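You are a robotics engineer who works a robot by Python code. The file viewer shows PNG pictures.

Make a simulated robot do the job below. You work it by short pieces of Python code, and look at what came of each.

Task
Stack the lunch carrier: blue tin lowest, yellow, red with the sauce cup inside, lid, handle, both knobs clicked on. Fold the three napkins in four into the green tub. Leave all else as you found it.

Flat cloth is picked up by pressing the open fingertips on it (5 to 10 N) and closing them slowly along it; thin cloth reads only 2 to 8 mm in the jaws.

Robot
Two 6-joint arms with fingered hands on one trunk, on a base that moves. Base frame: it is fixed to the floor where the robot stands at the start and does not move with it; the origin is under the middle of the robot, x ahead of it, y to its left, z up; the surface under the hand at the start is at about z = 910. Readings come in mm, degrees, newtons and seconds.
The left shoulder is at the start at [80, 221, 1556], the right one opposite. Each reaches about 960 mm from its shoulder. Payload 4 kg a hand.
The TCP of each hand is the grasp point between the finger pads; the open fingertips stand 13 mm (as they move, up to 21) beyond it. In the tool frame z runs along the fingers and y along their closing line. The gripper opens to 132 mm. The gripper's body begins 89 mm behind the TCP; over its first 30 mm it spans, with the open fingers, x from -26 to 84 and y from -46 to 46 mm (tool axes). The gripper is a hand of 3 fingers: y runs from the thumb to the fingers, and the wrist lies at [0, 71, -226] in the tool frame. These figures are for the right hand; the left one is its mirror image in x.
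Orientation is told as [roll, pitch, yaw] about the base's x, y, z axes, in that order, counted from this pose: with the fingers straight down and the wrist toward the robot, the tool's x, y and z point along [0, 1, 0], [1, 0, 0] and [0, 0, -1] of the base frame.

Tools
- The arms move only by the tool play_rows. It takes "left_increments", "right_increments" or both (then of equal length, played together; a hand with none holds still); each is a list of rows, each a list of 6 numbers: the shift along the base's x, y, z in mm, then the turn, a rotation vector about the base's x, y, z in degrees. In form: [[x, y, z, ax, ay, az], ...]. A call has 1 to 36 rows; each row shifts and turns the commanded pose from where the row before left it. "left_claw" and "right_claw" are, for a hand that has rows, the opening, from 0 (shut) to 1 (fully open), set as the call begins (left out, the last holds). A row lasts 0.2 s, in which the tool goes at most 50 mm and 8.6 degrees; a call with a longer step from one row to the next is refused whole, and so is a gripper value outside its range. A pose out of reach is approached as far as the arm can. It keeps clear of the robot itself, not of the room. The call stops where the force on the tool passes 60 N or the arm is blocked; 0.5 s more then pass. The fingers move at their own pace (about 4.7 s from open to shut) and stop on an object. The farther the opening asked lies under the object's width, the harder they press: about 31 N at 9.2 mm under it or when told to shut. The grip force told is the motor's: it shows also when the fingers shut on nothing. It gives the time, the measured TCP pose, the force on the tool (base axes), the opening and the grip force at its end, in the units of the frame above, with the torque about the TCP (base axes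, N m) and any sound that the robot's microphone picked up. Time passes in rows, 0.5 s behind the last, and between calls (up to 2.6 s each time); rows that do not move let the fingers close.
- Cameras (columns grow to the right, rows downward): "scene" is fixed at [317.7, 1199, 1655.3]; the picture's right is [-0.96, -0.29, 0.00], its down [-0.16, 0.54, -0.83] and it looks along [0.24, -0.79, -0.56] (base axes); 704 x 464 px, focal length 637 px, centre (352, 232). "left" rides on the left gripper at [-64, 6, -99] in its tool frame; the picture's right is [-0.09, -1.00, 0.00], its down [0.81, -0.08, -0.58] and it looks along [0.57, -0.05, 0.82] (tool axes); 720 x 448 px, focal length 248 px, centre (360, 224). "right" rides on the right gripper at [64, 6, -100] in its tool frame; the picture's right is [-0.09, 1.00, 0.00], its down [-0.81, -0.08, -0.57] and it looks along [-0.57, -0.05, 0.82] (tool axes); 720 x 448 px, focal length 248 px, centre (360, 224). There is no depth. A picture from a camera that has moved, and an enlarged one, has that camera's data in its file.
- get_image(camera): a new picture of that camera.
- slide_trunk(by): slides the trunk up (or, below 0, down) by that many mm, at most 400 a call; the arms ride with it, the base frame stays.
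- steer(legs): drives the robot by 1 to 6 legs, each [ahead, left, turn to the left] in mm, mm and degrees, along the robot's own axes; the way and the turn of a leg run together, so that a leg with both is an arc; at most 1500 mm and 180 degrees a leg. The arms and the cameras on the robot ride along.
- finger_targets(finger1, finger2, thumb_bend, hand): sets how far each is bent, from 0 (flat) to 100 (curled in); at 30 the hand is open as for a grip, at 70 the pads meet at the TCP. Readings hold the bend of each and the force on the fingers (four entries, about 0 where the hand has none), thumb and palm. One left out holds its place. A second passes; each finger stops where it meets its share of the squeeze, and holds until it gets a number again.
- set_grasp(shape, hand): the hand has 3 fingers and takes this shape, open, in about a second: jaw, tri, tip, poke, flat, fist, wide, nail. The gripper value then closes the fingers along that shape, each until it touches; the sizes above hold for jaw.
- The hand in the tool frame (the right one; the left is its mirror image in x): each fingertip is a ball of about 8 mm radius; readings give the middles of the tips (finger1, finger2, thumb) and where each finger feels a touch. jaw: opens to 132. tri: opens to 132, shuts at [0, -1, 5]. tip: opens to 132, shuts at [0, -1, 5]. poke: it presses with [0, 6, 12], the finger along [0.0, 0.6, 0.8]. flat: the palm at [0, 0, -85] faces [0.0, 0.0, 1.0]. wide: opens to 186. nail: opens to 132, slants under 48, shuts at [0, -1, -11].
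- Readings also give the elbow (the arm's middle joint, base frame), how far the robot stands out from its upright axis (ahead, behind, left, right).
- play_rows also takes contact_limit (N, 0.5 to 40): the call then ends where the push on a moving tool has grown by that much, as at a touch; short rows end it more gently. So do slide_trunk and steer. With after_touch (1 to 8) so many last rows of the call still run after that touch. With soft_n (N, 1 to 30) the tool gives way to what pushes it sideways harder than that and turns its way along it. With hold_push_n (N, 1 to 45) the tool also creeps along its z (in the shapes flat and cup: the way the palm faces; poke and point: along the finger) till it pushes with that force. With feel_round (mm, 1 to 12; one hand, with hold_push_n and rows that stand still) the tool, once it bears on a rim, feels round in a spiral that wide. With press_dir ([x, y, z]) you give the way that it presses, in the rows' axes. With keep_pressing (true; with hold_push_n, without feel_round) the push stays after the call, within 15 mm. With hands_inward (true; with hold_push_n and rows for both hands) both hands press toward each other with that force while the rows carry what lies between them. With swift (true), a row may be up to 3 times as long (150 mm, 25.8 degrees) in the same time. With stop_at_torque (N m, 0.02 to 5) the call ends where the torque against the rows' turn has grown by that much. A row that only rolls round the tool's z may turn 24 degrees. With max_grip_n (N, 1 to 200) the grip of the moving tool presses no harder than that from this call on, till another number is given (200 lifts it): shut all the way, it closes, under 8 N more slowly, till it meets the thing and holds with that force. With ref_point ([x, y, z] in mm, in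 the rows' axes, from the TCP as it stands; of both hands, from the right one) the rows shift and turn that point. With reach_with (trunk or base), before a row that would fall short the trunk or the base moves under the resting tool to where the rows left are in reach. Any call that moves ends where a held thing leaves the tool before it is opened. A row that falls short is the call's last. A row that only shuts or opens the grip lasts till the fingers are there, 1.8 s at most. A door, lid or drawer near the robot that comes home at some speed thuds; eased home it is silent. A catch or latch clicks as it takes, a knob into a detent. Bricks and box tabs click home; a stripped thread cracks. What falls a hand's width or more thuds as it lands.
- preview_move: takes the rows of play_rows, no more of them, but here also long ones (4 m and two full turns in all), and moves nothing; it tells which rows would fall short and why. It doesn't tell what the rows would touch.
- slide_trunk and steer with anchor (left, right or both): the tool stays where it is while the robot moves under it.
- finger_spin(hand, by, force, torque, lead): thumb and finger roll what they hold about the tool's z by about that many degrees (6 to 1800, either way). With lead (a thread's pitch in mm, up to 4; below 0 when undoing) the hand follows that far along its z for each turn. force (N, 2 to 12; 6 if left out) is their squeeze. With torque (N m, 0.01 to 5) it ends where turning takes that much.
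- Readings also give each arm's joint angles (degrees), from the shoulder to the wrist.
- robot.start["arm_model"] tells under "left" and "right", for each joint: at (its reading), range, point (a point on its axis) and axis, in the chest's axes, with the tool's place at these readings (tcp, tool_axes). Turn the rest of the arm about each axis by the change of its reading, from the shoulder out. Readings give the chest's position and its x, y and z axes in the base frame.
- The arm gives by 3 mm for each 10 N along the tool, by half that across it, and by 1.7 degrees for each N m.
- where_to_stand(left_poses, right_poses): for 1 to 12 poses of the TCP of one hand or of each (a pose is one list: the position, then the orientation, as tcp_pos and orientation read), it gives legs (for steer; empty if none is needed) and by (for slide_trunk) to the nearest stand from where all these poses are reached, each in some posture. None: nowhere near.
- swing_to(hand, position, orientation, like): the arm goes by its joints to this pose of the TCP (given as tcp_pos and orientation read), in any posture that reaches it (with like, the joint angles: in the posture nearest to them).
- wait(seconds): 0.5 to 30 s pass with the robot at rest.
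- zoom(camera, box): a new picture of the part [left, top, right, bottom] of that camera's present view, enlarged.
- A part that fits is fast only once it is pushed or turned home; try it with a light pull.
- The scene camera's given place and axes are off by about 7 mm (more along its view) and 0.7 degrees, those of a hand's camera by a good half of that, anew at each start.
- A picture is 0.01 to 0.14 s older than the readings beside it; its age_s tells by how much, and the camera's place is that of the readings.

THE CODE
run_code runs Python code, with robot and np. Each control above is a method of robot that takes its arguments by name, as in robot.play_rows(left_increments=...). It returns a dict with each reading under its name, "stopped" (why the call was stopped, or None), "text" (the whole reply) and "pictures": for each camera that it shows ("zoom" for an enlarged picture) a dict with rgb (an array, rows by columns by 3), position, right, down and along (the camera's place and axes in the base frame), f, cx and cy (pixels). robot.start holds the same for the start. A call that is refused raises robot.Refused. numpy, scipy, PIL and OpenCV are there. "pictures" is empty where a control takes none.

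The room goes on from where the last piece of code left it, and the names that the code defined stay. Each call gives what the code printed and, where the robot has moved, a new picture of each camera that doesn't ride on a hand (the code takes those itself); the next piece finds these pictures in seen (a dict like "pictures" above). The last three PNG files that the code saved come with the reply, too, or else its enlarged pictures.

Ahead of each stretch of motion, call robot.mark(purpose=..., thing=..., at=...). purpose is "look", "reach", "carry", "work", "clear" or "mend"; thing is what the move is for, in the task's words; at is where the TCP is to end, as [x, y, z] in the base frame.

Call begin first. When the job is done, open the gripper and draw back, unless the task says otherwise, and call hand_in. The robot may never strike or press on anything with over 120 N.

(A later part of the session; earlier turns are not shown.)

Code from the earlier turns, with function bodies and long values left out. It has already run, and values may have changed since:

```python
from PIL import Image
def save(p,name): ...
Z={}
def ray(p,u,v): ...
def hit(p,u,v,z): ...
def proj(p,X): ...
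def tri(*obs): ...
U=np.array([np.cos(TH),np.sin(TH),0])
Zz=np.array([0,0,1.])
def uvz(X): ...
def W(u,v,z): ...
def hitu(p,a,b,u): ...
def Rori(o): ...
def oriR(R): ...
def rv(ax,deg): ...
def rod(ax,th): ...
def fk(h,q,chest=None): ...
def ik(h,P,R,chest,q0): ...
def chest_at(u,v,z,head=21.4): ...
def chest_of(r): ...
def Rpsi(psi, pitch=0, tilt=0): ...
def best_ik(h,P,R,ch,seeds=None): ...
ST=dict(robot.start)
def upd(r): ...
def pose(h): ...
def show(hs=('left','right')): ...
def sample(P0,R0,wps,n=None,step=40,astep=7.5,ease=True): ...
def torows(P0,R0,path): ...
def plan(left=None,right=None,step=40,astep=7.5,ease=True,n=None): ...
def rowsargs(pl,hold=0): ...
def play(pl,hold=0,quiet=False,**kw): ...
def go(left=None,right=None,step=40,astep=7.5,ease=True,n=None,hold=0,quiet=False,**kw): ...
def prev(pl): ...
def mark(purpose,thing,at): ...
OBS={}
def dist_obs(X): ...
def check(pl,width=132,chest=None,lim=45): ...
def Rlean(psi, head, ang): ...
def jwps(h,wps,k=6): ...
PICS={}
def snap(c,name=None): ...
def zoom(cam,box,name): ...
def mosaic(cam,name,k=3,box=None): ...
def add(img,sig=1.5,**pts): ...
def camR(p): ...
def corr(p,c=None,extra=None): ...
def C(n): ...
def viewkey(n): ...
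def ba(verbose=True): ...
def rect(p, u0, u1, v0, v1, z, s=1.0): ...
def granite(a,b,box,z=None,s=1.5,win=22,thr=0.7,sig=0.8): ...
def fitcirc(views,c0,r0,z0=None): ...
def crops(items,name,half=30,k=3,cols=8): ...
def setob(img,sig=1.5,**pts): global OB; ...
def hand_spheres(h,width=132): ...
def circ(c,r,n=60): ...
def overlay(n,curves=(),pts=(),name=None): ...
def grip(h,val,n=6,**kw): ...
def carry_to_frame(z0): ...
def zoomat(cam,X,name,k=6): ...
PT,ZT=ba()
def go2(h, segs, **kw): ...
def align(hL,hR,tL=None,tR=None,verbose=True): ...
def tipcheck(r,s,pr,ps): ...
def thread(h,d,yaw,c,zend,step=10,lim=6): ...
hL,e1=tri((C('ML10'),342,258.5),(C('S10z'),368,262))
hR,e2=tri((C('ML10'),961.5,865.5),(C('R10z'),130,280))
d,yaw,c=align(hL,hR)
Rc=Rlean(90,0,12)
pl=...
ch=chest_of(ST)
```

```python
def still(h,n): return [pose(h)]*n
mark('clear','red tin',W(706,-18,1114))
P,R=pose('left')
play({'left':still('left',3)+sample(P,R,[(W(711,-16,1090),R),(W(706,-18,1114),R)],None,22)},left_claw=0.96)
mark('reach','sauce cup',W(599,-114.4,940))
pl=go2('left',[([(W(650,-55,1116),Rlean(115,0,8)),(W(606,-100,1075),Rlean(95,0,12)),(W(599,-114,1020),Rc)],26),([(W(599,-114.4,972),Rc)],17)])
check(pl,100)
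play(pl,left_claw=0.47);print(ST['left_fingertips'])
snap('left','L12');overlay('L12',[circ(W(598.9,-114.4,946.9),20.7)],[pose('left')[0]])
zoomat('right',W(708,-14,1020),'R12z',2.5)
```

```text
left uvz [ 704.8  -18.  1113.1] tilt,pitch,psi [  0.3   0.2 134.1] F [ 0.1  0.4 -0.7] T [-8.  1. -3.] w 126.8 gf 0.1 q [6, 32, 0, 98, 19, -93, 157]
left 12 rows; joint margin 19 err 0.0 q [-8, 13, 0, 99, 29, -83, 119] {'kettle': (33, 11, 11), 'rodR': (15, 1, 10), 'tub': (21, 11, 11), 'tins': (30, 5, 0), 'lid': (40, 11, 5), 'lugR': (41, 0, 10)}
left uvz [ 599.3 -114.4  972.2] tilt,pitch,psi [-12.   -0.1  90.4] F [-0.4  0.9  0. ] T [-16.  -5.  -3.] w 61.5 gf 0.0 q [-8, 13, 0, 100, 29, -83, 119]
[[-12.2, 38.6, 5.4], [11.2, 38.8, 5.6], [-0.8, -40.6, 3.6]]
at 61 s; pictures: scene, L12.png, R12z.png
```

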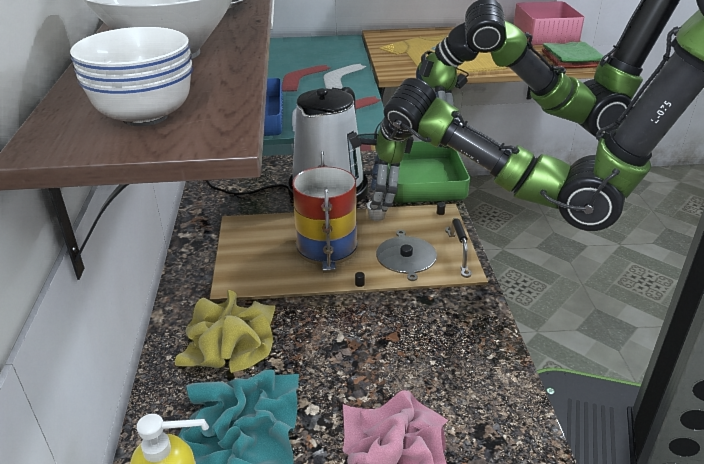

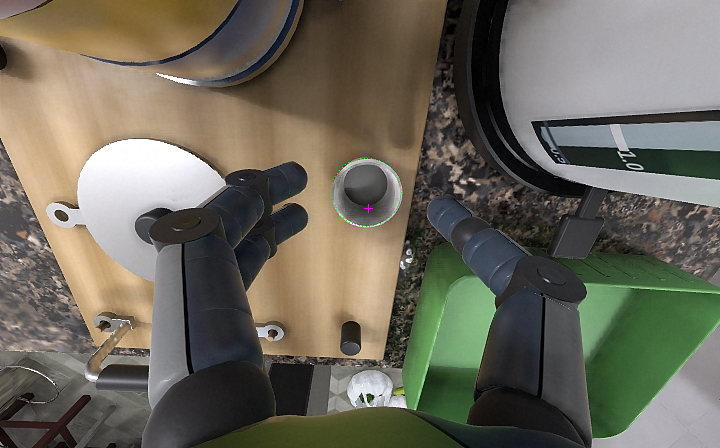

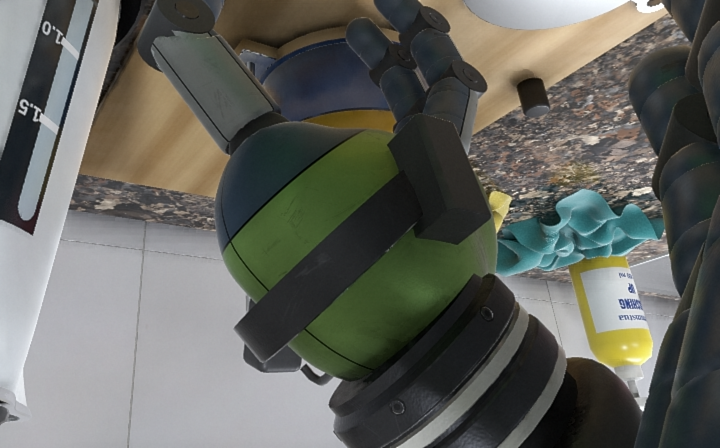

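```python
def tool_hit(n,a,b,x):
    p=C(n);P,R=p['tool'];o,d=ray(p,a,b);o=R.T@(o-P);d=R.T@d;return o+d*(x-o[0])/d[0]
print('f1 knuckle',tool_hit('L12',186,222,-23),'distal',tool_hit('L12',246,177,-22),'tip',tool_hit('L12',291,177,-12),'thumb knuckle',tool_hit('L12',548,273,-11),tool_hit('L12',464,232,0),tool_hit('L12',443,211,0))
print('open: ',tool_hit('L1',171,226,-23),tool_hit('L1',192,177,-22),tool_hit('L1',550,275,-11))
go(left=[(W(599.7,-114.2,939),Rc)],step=12)
grip('left',0.0,3,max_grip_n=10);print(ST.get('left_touch'),ST['left_fingertips'])
snap('left','L13')
```

```text
f1 knuckle [-23.   51.9 -51.6] distal [-22.   48.  -20.7] tip [-12.   37.7   3.1] thumb knuckle [-11.  -55.  -49.4] [  0.  -43.5 -14.6] [  0.  -38.5   2.7]
open:  [-23.   54.7 -54. ] [-22.   65.6 -24.6] [-11.  -54.4 -50.4]
left uvz [ 599.6 -114.4  939. ] tilt,pitch,psi [-12.   -0.1  89.9] F [-0.2  1.1  0.8] T [-17.  -1.  -5.] w 61.5 gf 0.0 q [-8, 12, 0, 96, 30, -78, 116]
left uvz [ 599.6 -114.5  939.1] tilt,pitch,psi [-12.   -0.1  89.8] F [-0.4  0.7  0.5] T [-12.  -3.  -3.] w 33.5 gf 10.3 q [-8, 12, 0, 96, 30, -78, 116]
[[-8.4, 18.5, 2.7], [10.4, 19.0, 5.1], [1.5, -17.8, 2.5]] [[-12.6, 23.9, 5.2], [12.1, 24.8, 4.7], [0.1, -24.5, 4.4]]
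at 65 s; pictures: scene, L13.png
```

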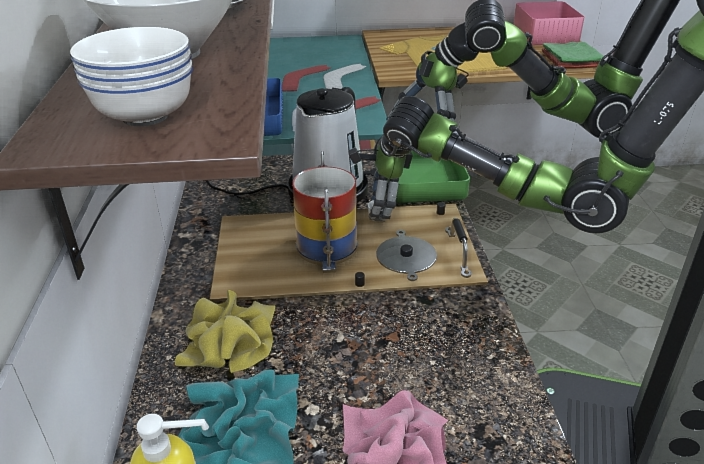

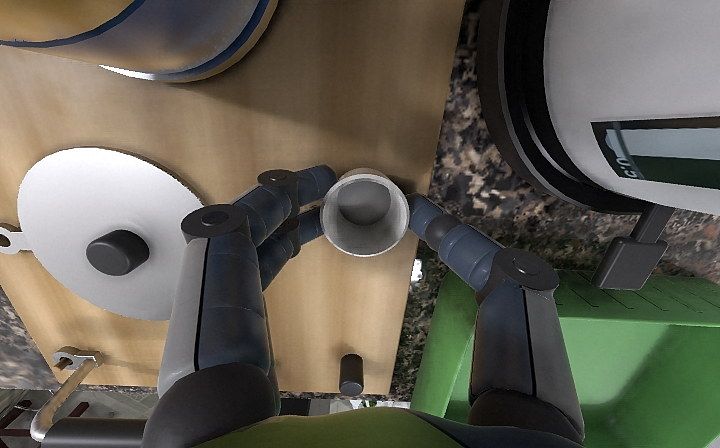

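```python
def hand_spheres(h,width=132):
    sx=1 if h=='right' else -1
    w=width/2+8;S=[]
    yk=np.interp(w,[8,24,38,74],[41,47,52,55]);yd=np.interp(w,[8,24,38,74],[24,36,48,66])
    for x in(-12,12):
        S+=[([x,w,5],9),([x,yd,-21],12),([x,yk,-51],14),([x,(yk+30)/2,-70],14),([x,30,-90],14)]
    S+=[([0,-w,5],9),([0,-yd,-21],12),([0,-yk-2,-50],14),([0,-(yk+32)/2,-70],14),([0,-30,-90],14)]
    S+=[([0,0,-125],44),([sx*64,6,-106],24),([0,20,-165],36),([0,45,-195],36),([0,71,-226],45)]
    return S
mark('carry','sauce cup',W(710,-19,1046))
pl=go2('left',[([(W(599,-114,1000),Rc),(W(606,-88,1075),Rc),(W(645,-42,1106),Rc),(W(695,-21,1106),Rc)],26),([(W(708,-19,1098),Rc),(W(710,-19,1085),Rc),(W(710,-19,1062),Rc)],13)])
check(pl,34)
play(pl)
P,R=pose('left')
go(left=[(W(710,-19,1040),Rc)],step=3.5,ease=False,contact_limit=3)
snap('left','L14');zoomat('scene',W(708,0,1060),'S14z',4)
```

```text
left 16 rows; joint margin 11 err 0.0 q [8, 28, 0, 93, 36, -97, 112] {'kettle': (43, 1, 12), 'rodR': (11, 15, 12), 'rodL': (20, 15, 2), 'counter': (36, 0, 5), 'tub': (35, 0, 11), 'tins': (-22, 15, 5), 'lugR': (16, 15, 11), 'lugL': (24, 15, 6)}
left uvz [ 710.3  -18.6 1061.8] tilt,pitch,psi [-12.1   0.   89.9] F [-0.8  0.9  0.1] T [-15. -11.  -3.] w 33.5 gf 9.9 q [8, 28, 0, 94, 36, -97, 112]
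STOPPED stopped in row 7 (left hand): the force on the tool changed by as much as was asked; the commanded pose now lies on the row's line, as far along as the tool got
left uvz [ 710.1  -18.8 1044.1] tilt,pitch,psi [-12.1   0.1  89.8] F [ 0.  -0.2  1.2] T [8. 0. 3.] w 33.5 gf 9.7 q [8, 27, 0, 92, 36, -95, 110]
at 71 s; pictures: scene, L14.png, S14z.png
```

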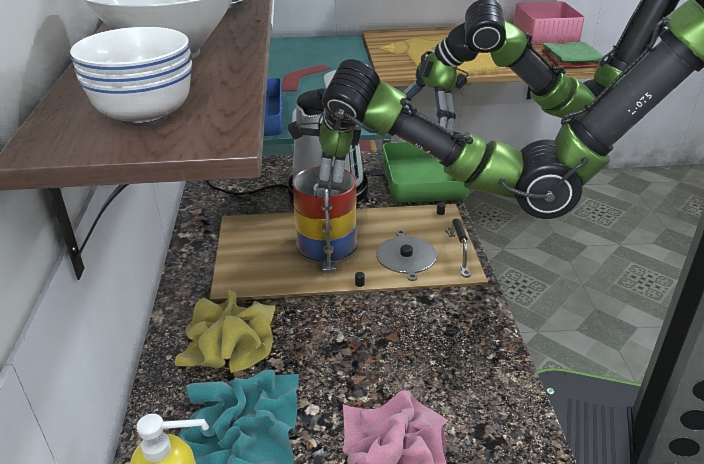

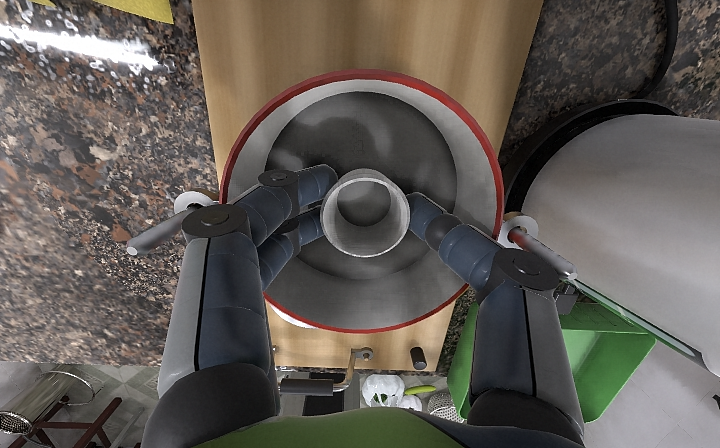

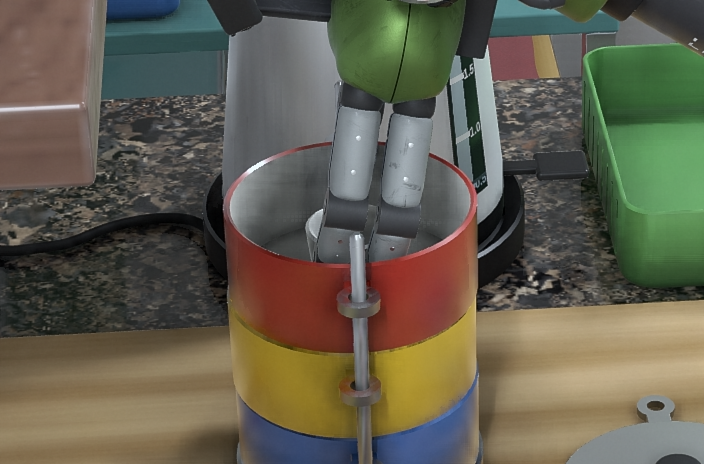

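```python
mark('clear','sauce cup',W(708,-18,1110))
P,R=pose('left')
play({'left':still('left',3)+sample(P,R,[(W(710,-19,1075),R),(W(706,-18,1108),R)],None,22)},left_claw=0.35)
mosaic('left','ML15',3,(120,0,600,448))
mark('reach','lid',W(559,24.6,937))
pl=go2('left',[([(W(640,0,1112),Rlean(105,0,8)),(W(580,20,1065),Rlean(127,0,2)),(W(560,24.5,1000),Rpsi(135))],27),([(W(559,24.6,962),Rpsi(135))],15)])
check(pl,46)
play(pl)
mosaic('left','ML16',3,(120,0,600,448))
overlay('ML16',[circ(PT['lidK'],11,100),circ(PT['lidL'],4.3),circ(PT['lidR'],4.3)],[pose('left')[0]],name='o16')
Image.fromarray(np.array(Image.open('o16.png'))[100:1000,100:1300]).save('o16.png')
```

```text
left uvz [ 706.   -18.3 1108.1] tilt,pitch,psi [-12.    0.2  89.9] F [-0.4 -0.3 -0.9] T [  0. -10.  -1.] w 45.5 gf 0.0 q [8, 31, 0, 98, 37, -103, 116]
left 12 rows; joint margin 12 err 0.0 q [5, 1, 0, 114, 18, -79, 153] {'rodR': (38, 0, 10), 'rodL': (31, 0, 0), 'handle': (39, 11, 6), 'counter': (37, 11, 0), 'tins': (26, 0, 5), 'lid': (24, 11, 0)}
left uvz [558.9  24.6 962.3] tilt,pitch,psi [  0.   -0.1 135.1] F [ 1.1 -0.8 -0.6] T [12. 15.  2.] w 45.5 gf 0.0 q [5, 0, 0, 115, 18, -80, 154]
at 77 s; pictures: scene, o16.png
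```

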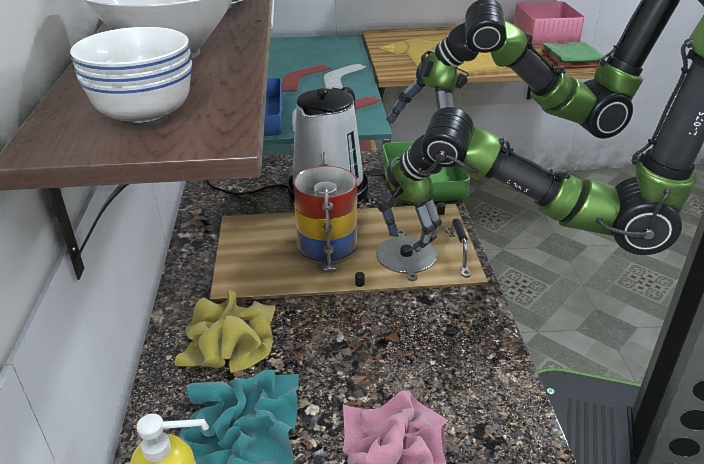

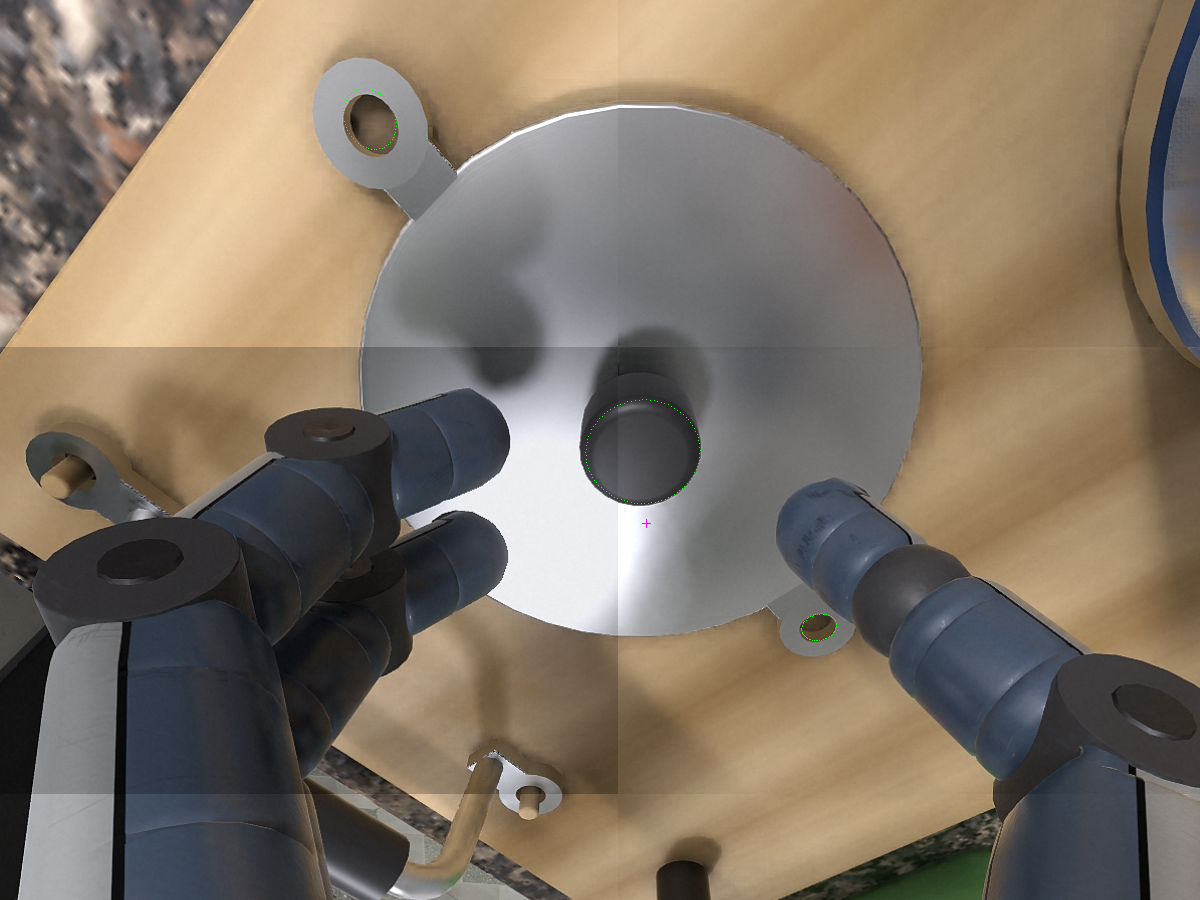

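```python
add('ML16',lidL=(470.5,225),lidR=(918.5,728.5),lidK=(741,554),pegL=(154,585),pegR=(628,911))
go(left=[(W(559,24.6,937),Rpsi(135))],step=5,ease=False,contact_limit=4)
grip('left',0.0,3,max_grip_n=25);print(ST.get('left_touch'),ST['left_fingertips'])
snap('left','L17');zoomat('scene',W(559,24,940),'S17z',6)
```

```text
left uvz [558.7  24.  937.2] tilt,pitch,psi [  0.   -0.1 135.1] F [-0.1  0.2 -0.2] T [-4. -3.  0.] w 45.5 gf 0.1 q [5, -1, 0, 112, 18, -76, 152]
left uvz [558.7  24.  936.8] tilt,pitch,psi [  0.   -0.2 135.1] F [-0.2  0.1 -0.3] T [-1. -1.  0.] w 13.5 gf 21.2 q [5, -1, 0, 112, 18, -76, 152]
[[-7.7, 10.9, 4.9], [6.8, 9.7, 5.7], [-0.5, -9.3, 3.9]] [[-12.6, 14.9, 5.3], [12.3, 13.4, 5.1], [0.5, -15.2, 3.2]]
at 81 s; pictures: scene, L17.png, S17z.png
```

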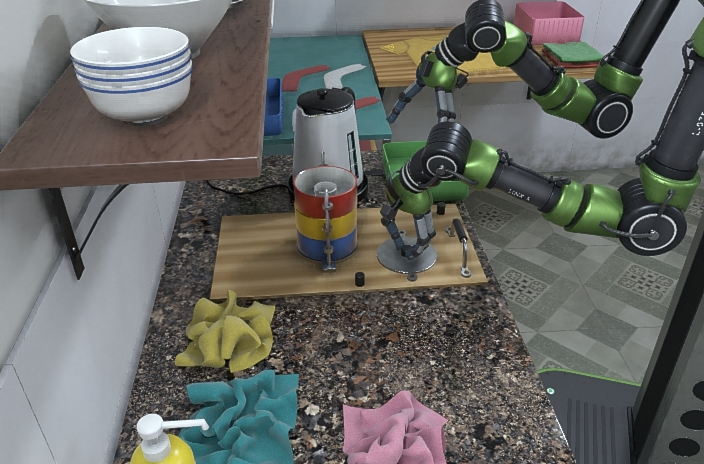

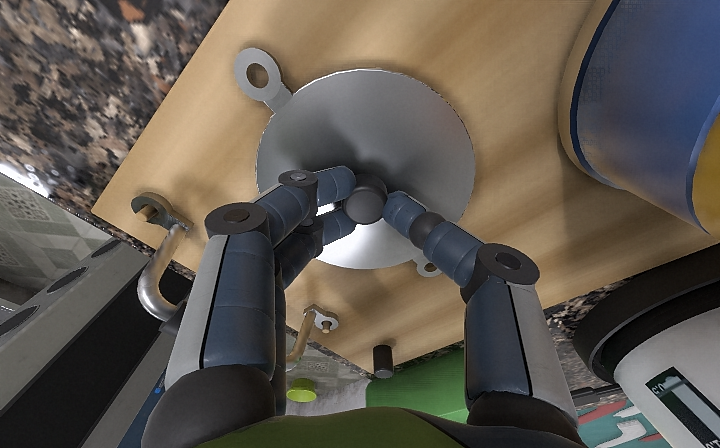

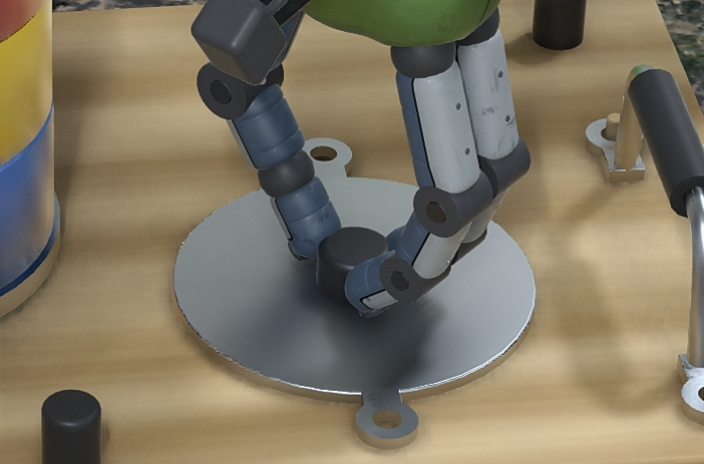

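```python
mark('carry','lid',W(708.5,-14.5,1084))
pl=go2('left',[([(W(558.7,24,955),Rpsi(135))],10),([(W(562,23,1040),Rpsi(135)),(W(590,14,1112),Rpsi(135)),(W(640,0,1132),Rpsi(135)),(W(695,-13,1130),Rpsi(135))],25),([(W(708.3,-15,1121),Rpsi(135))],9)])
check(pl,14)
play(pl)
mosaic('left','ML18',3,(120,0,600,448))
zoomat('right',W(708,-14,1092),'R18z',5);zoomat('scene',W(708,30,1100),'S18z',6)
crops([('ML18','L',411,228),('ML18','R',930,805)],'cr',half=60,k=2,cols=2)
```

```text
left 16 rows; joint margin 11 err 0.0 q [6, 33, 0, 96, 18, -93, 158] {'handle': (37, 0, 7), 'counter': (21, 0, 10), 'tins': (39, 15, 0), 'lid': (8, 0, 10)}
left uvz [ 709.2  -14.9 1121.3] tilt,pitch,psi [ -0.1   0.  135.1] F [-0.4  0.3 -0.9] T [-5. -8.  0.] w 13.8 gf 24.7 q [6, 33, 0, 98, 18, -94, 158]
at 85 s; pictures: scene, R18z.png, S18z.png, cr.png
```

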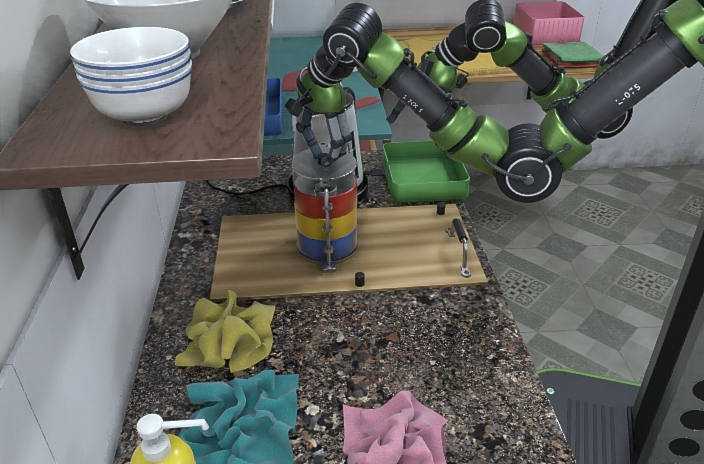

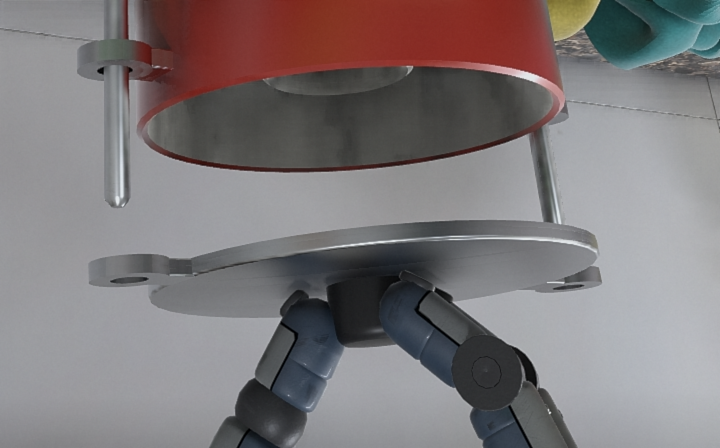

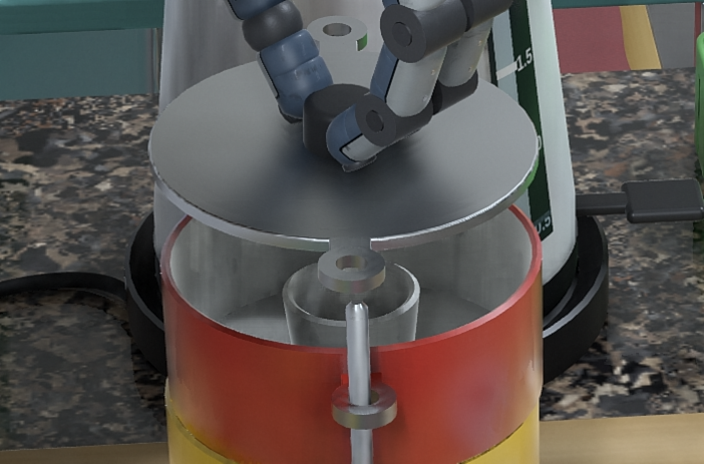

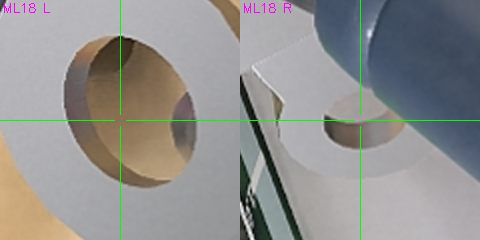

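```python
tipcheck('R18z','S18z',(117.5,206.5),(357,304))
hL,e1=tri((C('ML18'),416.5,224),(C('S18z'),352,262),(C('R18z'),568,287));hR,e2=tri((C('ML18'),932.5,806.5),(C('R18z'),129,280),(C('S18z'),337,29));print(e1,e2)
d,yaw,c=align(hL,hR)
if max(e1.max(),e2.max())<1 and np.linalg.norm(d[:2])<5 and abs(yaw)<2:
    P,R=pose('left');Rz=rv(Zz,yaw);P2=c+Rz@(P-c)+np.r_[d[:2],0];R2=Rz@R
    play(plan(left=[(P2-Zz*4,R2),(P2-Zz*15,R2),(np.r_[P2[:2],1078],R2)],step=4.5,ease=False),contact_limit=4)
    zoomat('scene',W(708,20,1070),'S19z',6);zoomat('right',W(708,-14,1075),'R19z',5)
```

```text
tip px err right [-1.6 -1.4] scene [ 0.9 -0.1]
[0.3 0.4 0.3] [0.3 0.3 0.1]
holes [ 708.9   57.6 1106. ] [ 706.6  -84.  1108.2] span 141.7 shift [  0.7  -1.2 -15.4] yaw 1.34
STOPPED stopped in row 10 (left hand): the force on the tool changed by as much as was asked; the commanded pose now lies on the row's line, as far along as the tool got
left uvz [ 710.2  -15.9 1084.1] tilt,pitch,psi [  0.   -0.1 136.1] F [-0.4 -0.3  0.8] T [ 4. 17.  0.] w 14.2 gf 24.8 q [5, 30, 0, 95, 17, -89, 157]
at 87 s; pictures: scene, S19z.png, R19z.png
```

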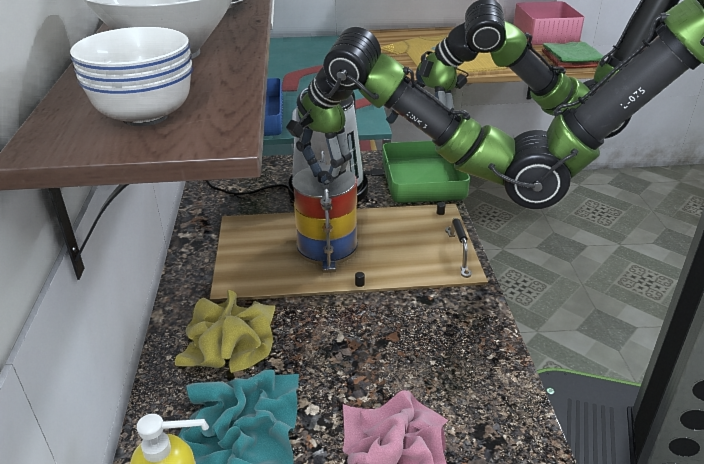

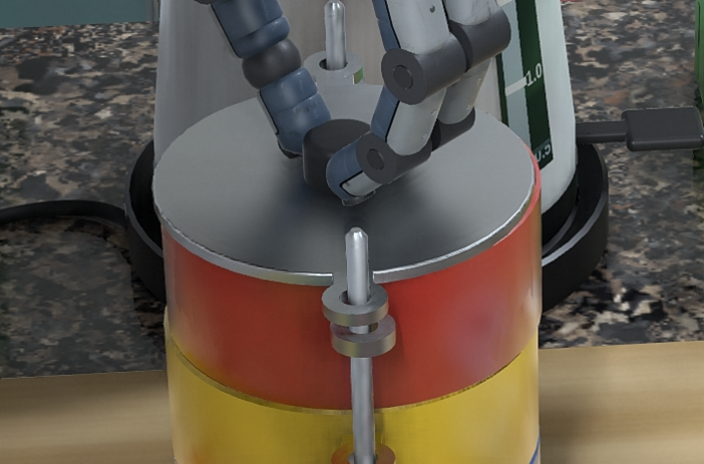

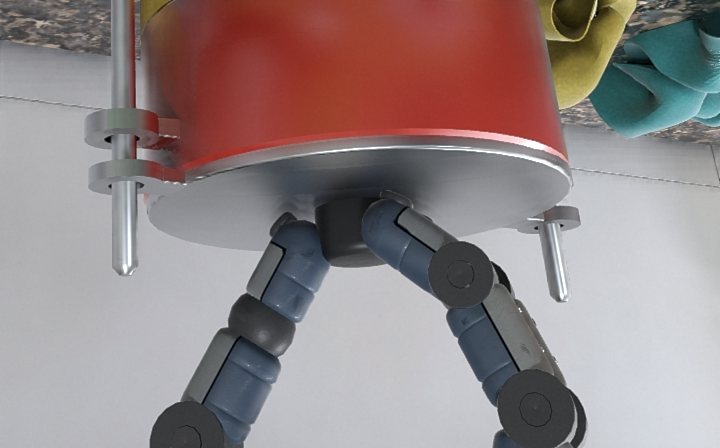

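```python
print('bar ends L14',uvz(hitu(C('L14'),280,386,459.6)),uvz(hitu(C('L14'),334,387,459.6)),'top/bot',uvz(hitu(C('L14'),307,379,459.6)),uvz(hitu(C('L14'),307,394,459.6)))
print('L12',uvz(hitu(C('L12'),98,377,459.6)))
zoom('right',[450,10,630,160],'Rh');PICS['Rh']=Z['Rh']
zoomat('scene',W(459,24,945),'Sh',6)
ch=chest_of(ST)
for psi in (180,190,200):
  for lean in (0,10,-10):
    print(psi,lean,[ (lambda r:None if r is None else (round(r[0]),r[1].round().astype(int).tolist()))(best_ik('right',W(*p),Rlean(psi,0,lean),ch,[[-35,20,0,90,-10,-80,-150]])) for p in [(460,24,975),(708,-14,1165),(465,-115,940),(709,-85,1100)]])
```

```text
bar ends L14 [459.6  55.5 968.7] [459.6  -6.6 967.7] top/bot [459.6  26.3 959.3] [459.6  23.2 976.7]
L12 [459.6  58.1 969.6]
180 0 [(23, [-55, 17, 0, 96, -21, -79, -149]), (11, [-40, 61, 0, 49, -13, -73, -161]), (8, [-38, 7, 0, 103, -11, -72, -164]), (5, [-34, 54, 0, 54, -9, -68, -167])]
180 10 [(27, [-57, 11, 0, 101, -28, -71, -145]), (11, [-41, 53, 0, 64, -16, -69, -161]), (12, [-40, 1, 0, 107, -16, -61, -160]), (6, [-35, 46, 0, 67, -12, -64, -166])]
180 -10 [(20, [-52, 22, 0, 90, -15, -85, -152]), (10, [-39, 80, 0, 12, -10, -64, -160]), (6, [-37, 13, 0, 96, -8, -81, -166]), (5, [-34, 66, 0, 31, -7, -67, -167])]
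190 0 [(13, [-53, 16, 0, 97, -14, -76, -159]), (0, [-39, 61, 0, 51, -5, -72, -172]), None, None]
190 10 [(16, [-56, 10, 0, 102, -21, -67, -156]), (0, [-40, 52, 0, 65, -9, -68, -172]), None, None]
190 -10 [(11, [-51, 21, 0, 91, -8, -83, -161]), (0, [-38, 75, 0, 22, -2, -67, -172]), None, None]
200 0 [(2, [-52, 15, 0, 98, -7, -74, -170]), None, None, None]
200 10 [(4, [-54, 10, 0, 103, -13, -65, -168]), None, None, None]
200 -10 [(1, [-49, 21, 0, 91, -1, -82, -171]), None, None, None]
at 87 s; pictures: Rh.png, Sh.png
```

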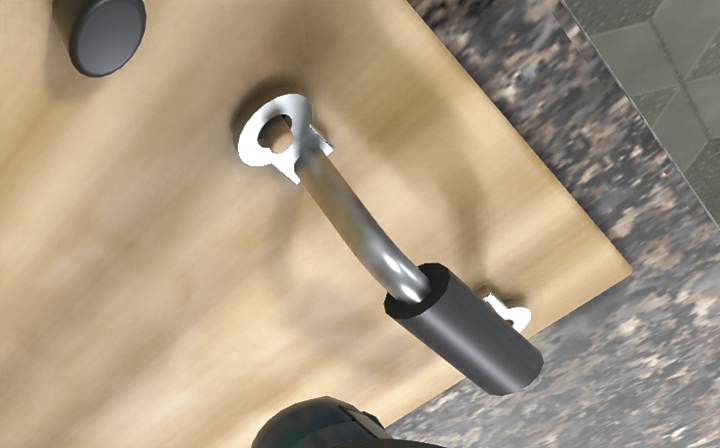

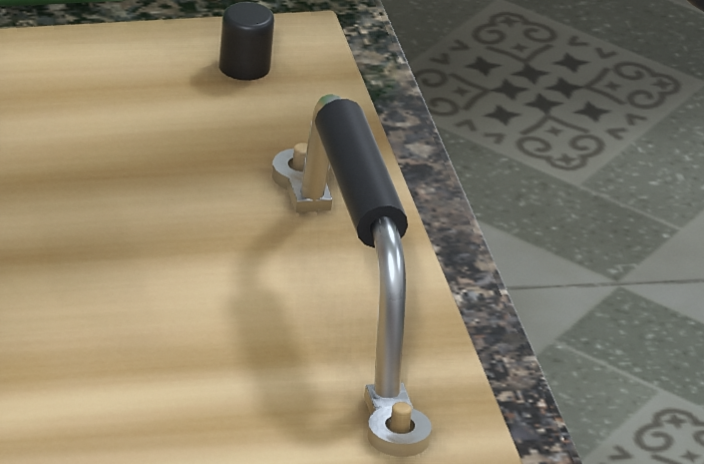

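```python
print('upright base',uvz(hit(C('Sh'),387,394,922.5)),'eye',uvz(hit(C('Sh'),400,426,922.5)),uvz(hit(C('Rh'),313,160,922.5)),uvz(hit(C('Rh'),275,130,922.5)))
print('wire',[uvz(hitu(C('ML16'),a,b,459.6)) for a,b in[(588,865),(572,920),(558,958),(535,980),(505,980)]])
OBS['tins']=('cyl',708,-14.5,58,920,1070);OBS.pop('lid');OBS['lidk']=('cyl',708,-14.5,12,1060,1084)
OBS['handle']=('box',(452,-35,920),(467,84,976))
mark('clear','lid',W(705,-12,1118))
P,R=pose('left')
play({'left':still('left',3)+sample(P,R,[(W(710,-16,1105),R),(W(705,-12,1118),R)],None,18)},left_claw=0.27)
pl=plan(left=[(W(660,40,1122),Rpsi(120)),(W(640,98,1085),Rpsi(98)),(W(650,106,1010),Rpsi(90)),(W(654.9,103.1,968),Rpsi(90))],
        right=[(W(490,-140,1085),Rlean(140,35,17)),(W(465,-40,1055),Rlean(168,20,5)),(W(459.6,15,1025),Rpsi(179)),(W(459.6,24.5,1003),Rpsi(180))],step=24,astep=6)
check({'left':pl['left']},36);check({'right':pl['right']},100);prev(pl)
```

```text
upright base [458.7  78.1 922.5] eye [458.3  94.1 922.5] [458.5 -27.3 922.5] [459.2 -45.5 922.5]
wire [array([459.6, -28.4, 924.6]), array([459.6, -26.5, 944.3]), array([459.6, -24.5, 956.6]), array([459.6, -19.2, 965.2]), array([459.6, -11.1, 969.1])]
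left uvz [ 704.7  -11.7 1117.5] tilt,pitch,psi [ -0.1   0.1 136.1] F [ 0.4 -0.1 -0.4] T [ 4.  3. -1.] w 35.0 gf 0.0 q [6, 32, 0, 99, 18, -94, 159]
left 13 rows; joint margin 1 err 0.0 q [21, 20, 0, 89, 42, -105, 103] {'rodL': (24, 12, 15), 'counter': (43, 12, 0), 'tins': (14, 12, 12), 'lugL': (22, 12, 16), 'lidk': (21, 0, 10)}
right 13 rows; joint margin 20 err 0.0 q [-55, 18, 0, 99, -21, -83, -151] {}
every row is in reach
left fingertips at the last pose, as now bent (base frame): [[574.0, 363.0, 963.0], [552.0, 354.0, 963.0], [582.0, 310.0, 963.0]]
right fingertips at the last pose, as now bent (base frame): [[355.0, 152.0, 998.0], [346.0, 175.0, 998.0], [489.0, 218.0, 999.0]]
at 90 s; pictures: scene
```

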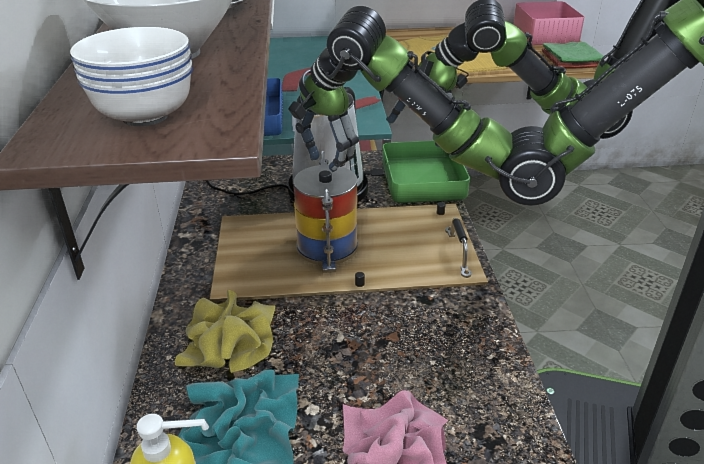

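```python
pl=plan(left=[(W(660,40,1122),Rpsi(126)),(W(638,98,1085),Rpsi(104)),(W(648,106,1010),Rpsi(90)),(W(654.9,103.1,968),Rpsi(90))],
        right=[(W(490,-140,1085),Rlean(140,35,17)),(W(465,-40,1055),Rlean(168,20,5)),(W(459.6,15,1025),Rpsi(179)),(W(459.2,24.5,1003),Rpsi(180))],step=24,astep=6)
check({'left':pl['left']},36)
mark('reach','handle',W(459.2,24.5,973.5))
play(pl,right_claw=0.3)
upd(robot.wait(seconds=0.5)) if ST['right_grip_width']>48 else None
mosaic('right','MR20',2);snap('left','L20')
overlay('MR20',[np.linspace(W(459.2,-6.6,968.5),W(459.2,55.5,968.5),80),circ(PT['pegL'],3),circ(PT['pegR'],3)],[pose('right')[0]])
overlay('L20',[circ(PT['knobL'],8.5)],[pose('left')[0]])
```

```text
left 13 rows; joint margin 3 err 0.0 q [21, 20, 0, 89, 42, -105, 103] {'rodL': (24, 12, 15), 'counter': (43, 12, 0), 'tins': (14, 12, 12), 'lugL': (22, 12, 16), 'lidk': (21, 0, 10)}
left uvz [655.1 102.4 967.8] tilt,pitch,psi [ 0.2  0.4 90.4] F [ 0.7 -0.4  0.9] T [ 8. 11. -4.] w 35.0 gf 0.0 q [21, 20, 0, 90, 42, -105, 104]
right uvz [ 459.3   24.6 1003.1] tilt,pitch,psi [  0.   -0.1 179.7] F [3.5 5.5 3.9] T [-76.  70.  10.] w 38.8 gf 0.1 q [-55, 18, 0, 100, -21, -83, -150]
at 93 s; pictures: scene, MR20.png, L20.png
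```

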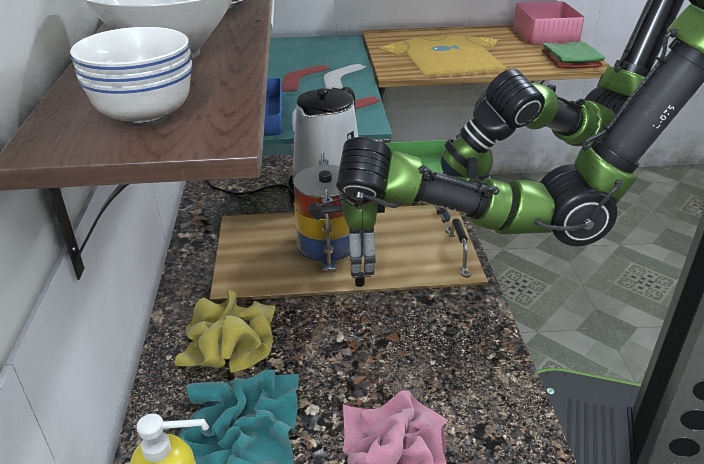

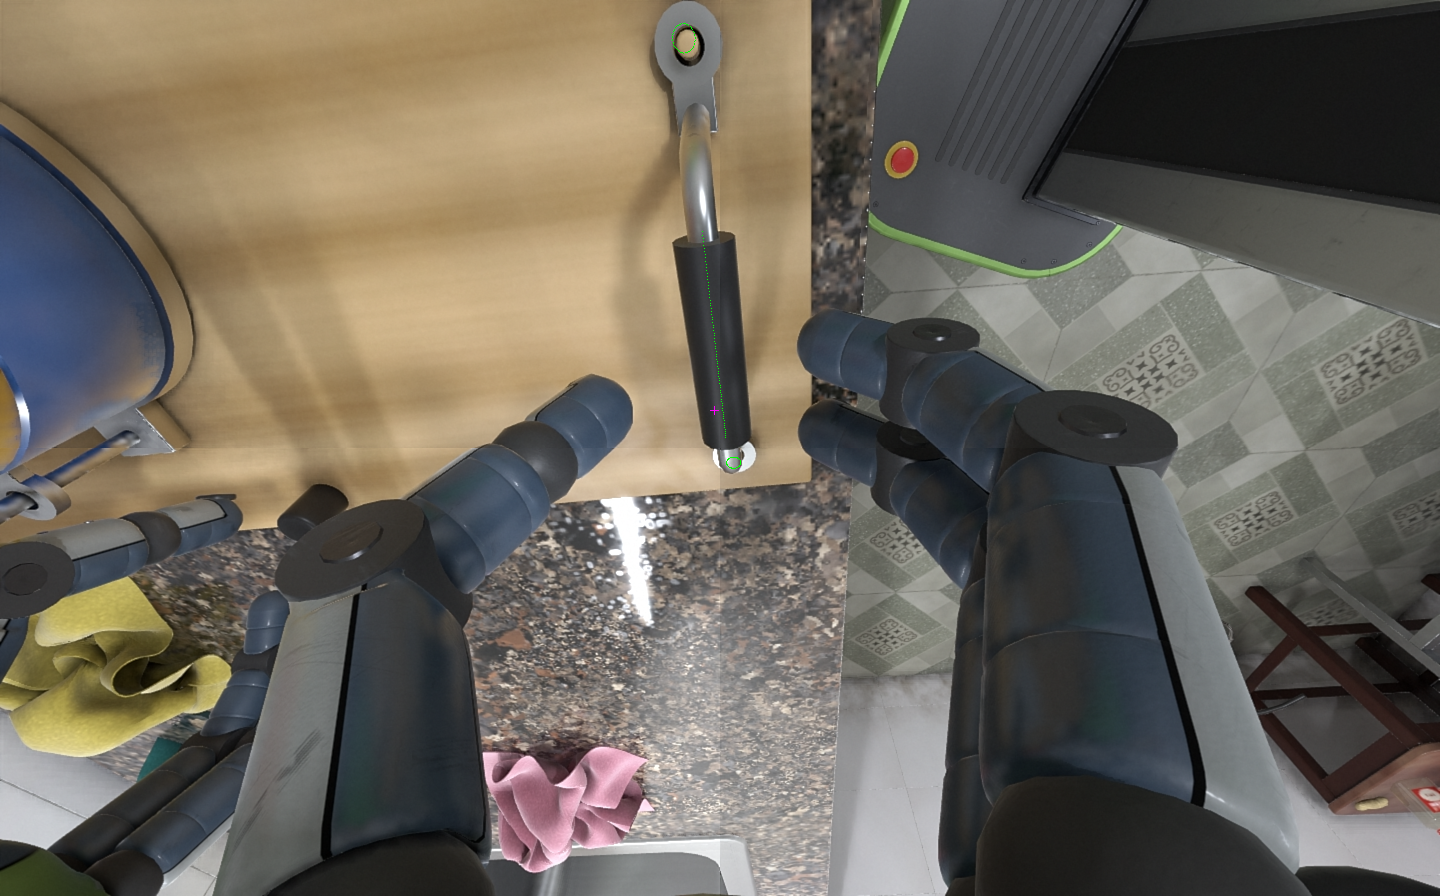

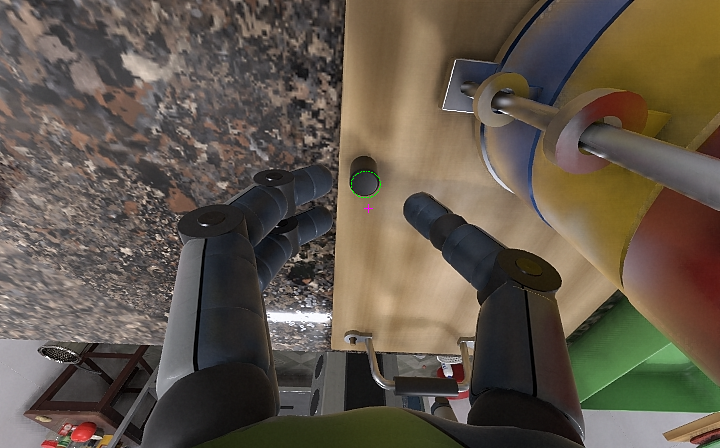

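```python
add('MR20',pegR=(686,43),baseL=(131,438),bNL=(811,482))
print('bar from L20',uvz(hitu(C('L20'),395,386,459.2)),uvz(hitu(C('L20'),457,387,459.2)))
go(left=[(W(654.9,103.1,936.5),Rpsi(90))],right=[(W(459.2,24.5,973.5),Rpsi(180))],step=9)
r=upd(robot.play_rows(left_increments=[[0]*6]*3,right_increments=[[0]*6]*3,left_claw=0,right_claw=0,max_grip_n=30));show()
for h in('left','right'):print(ST.get(h+'_touch'),ST[h+'_fingertips'])
snap('left','L21');snap('right','R21')
```

```text
bar from L20 [459.2  54.4 968.7] [459.2  -7.1 967.7]
left uvz [655.1 103.4 936.4] tilt,pitch,psi [ 0.1 -0.1 89.9] F [0.4 0.3 1.2] T [ 0.  6. -1.] w 35.0 gf 0.1 q [21, 19, 0, 86, 41, -102, 100]
right uvz [459.9  24.4 973.6] tilt,pitch,psi [   0.    -0.1 -179.8] F [4.  6.3 3.1] T [-89.  77.   8.] w 38.8 gf 0.1 q [-55, 16, 0, 97, -21, -79, -149]
left uvz [654.9 103.3 936.5] tilt,pitch,psi [ 0.1 -0.1 89.9] F [0.4 0.3 1. ] T [-1.  6. -3.] w 8.0 gf 20.9 q [21, 19, 0, 86, 41, -102, 100]
right uvz [459.1  24.8 973.4] tilt,pitch,psi [   0.    -0.1 -179.8] F [3.5 6.2 3.1] T [-89.  70.   8.] w 13.0 gf 30.4 q [-55, 16, 0, 97, -21, -79, -149]
[[-6.6, 11.0, 5.2], [6.2, 10.6, 3.9], [-0.7, -3.3, 3.7]] [[-11.3, 13.7, 5.4], [11.8, 11.9, 3.5], [-0.7, -8.0, 2.6]]
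[[12.3, 9.4, 4.8], [-12.1, 9.1, 4.4], [0.2, -6.5, 2.0]] [[11.7, 13.4, 5.8], [-12.1, 14.1, 5.0], [0.3, -12.6, 3.1]]
at 96 s; pictures: scene, L21.png, R21.png
```

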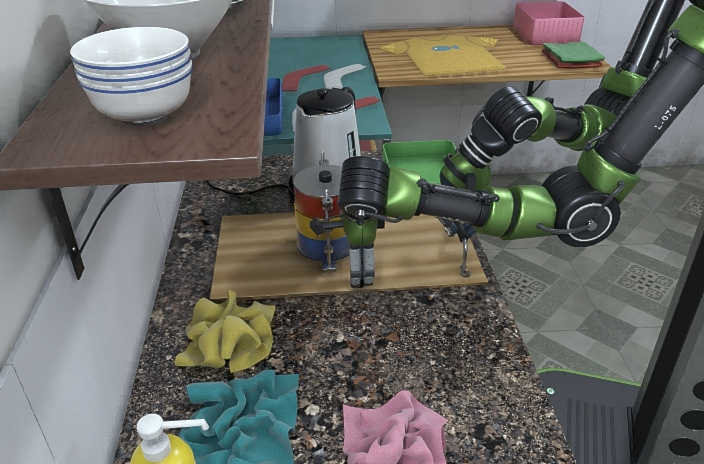

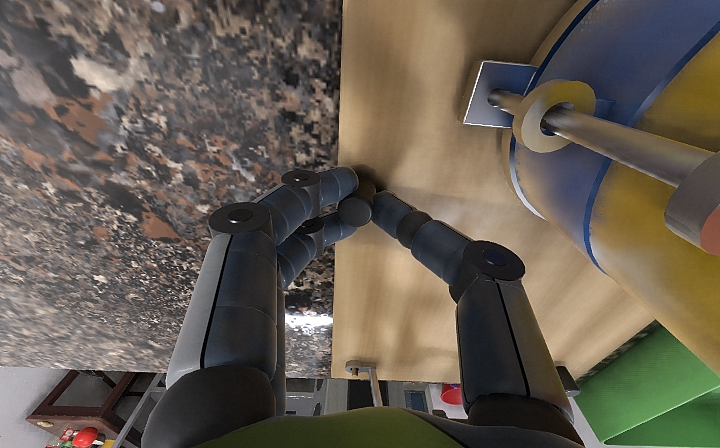

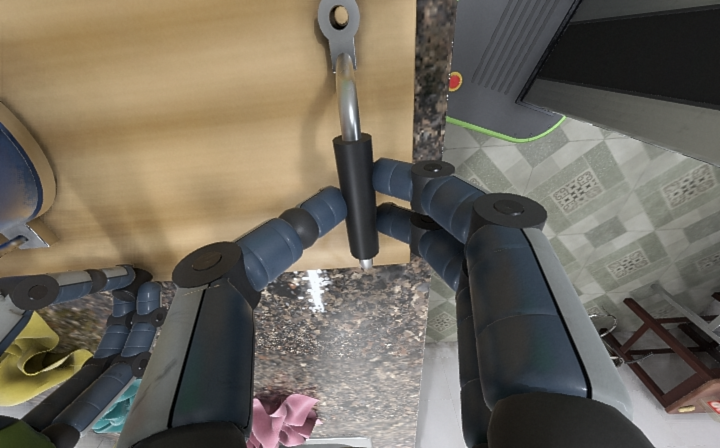

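```python
zoomat('left',pose('left')[0],'L21z',6)
mark('carry','handle',W(708.5,-14.5,1126))
pl=go2('right',[([(W(459.1,24.8,995),Rpsi(180))],8),([(W(470,22,1060),Rpsi(180)),(W(540,8,1140),Rpsi(180)),(W(630,-8,1168),Rpsi(180)),(W(695,-14,1166),Rpsi(180))],28),([(W(708.3,-14.4,1157),Rpsi(180))],9)])
check(pl,14)
t=robot.preview_move(**rowsargs(pl))['text'];print(t.split('\n')[0])
if 'every row' in t:
    play(pl)
    mosaic('right','MR22',4,(270,0,450,336));zoomat('scene',W(708,0,1100),'S22z',6);save(PICS['MR22'],'MR22.png')
```

```text
right 18 rows; joint margin 10 err 0.0 q [-40, 61, 0, 49, -13, -72, -161] {'handle': (-2, 0, 10)}
every row is in reach
right uvz [ 709.   -14.4 1156.7] tilt,pitch,psi [   0.1    0.2 -179.8] F [3.3 6.3 3.1] T [-91.  67.   6.] w 13.5 gf 29.9 q [-40, 60, 0, 52, -13, -73, -162]
at 101 s; pictures: scene, L21z.png, S22z.png, MR22.png
```

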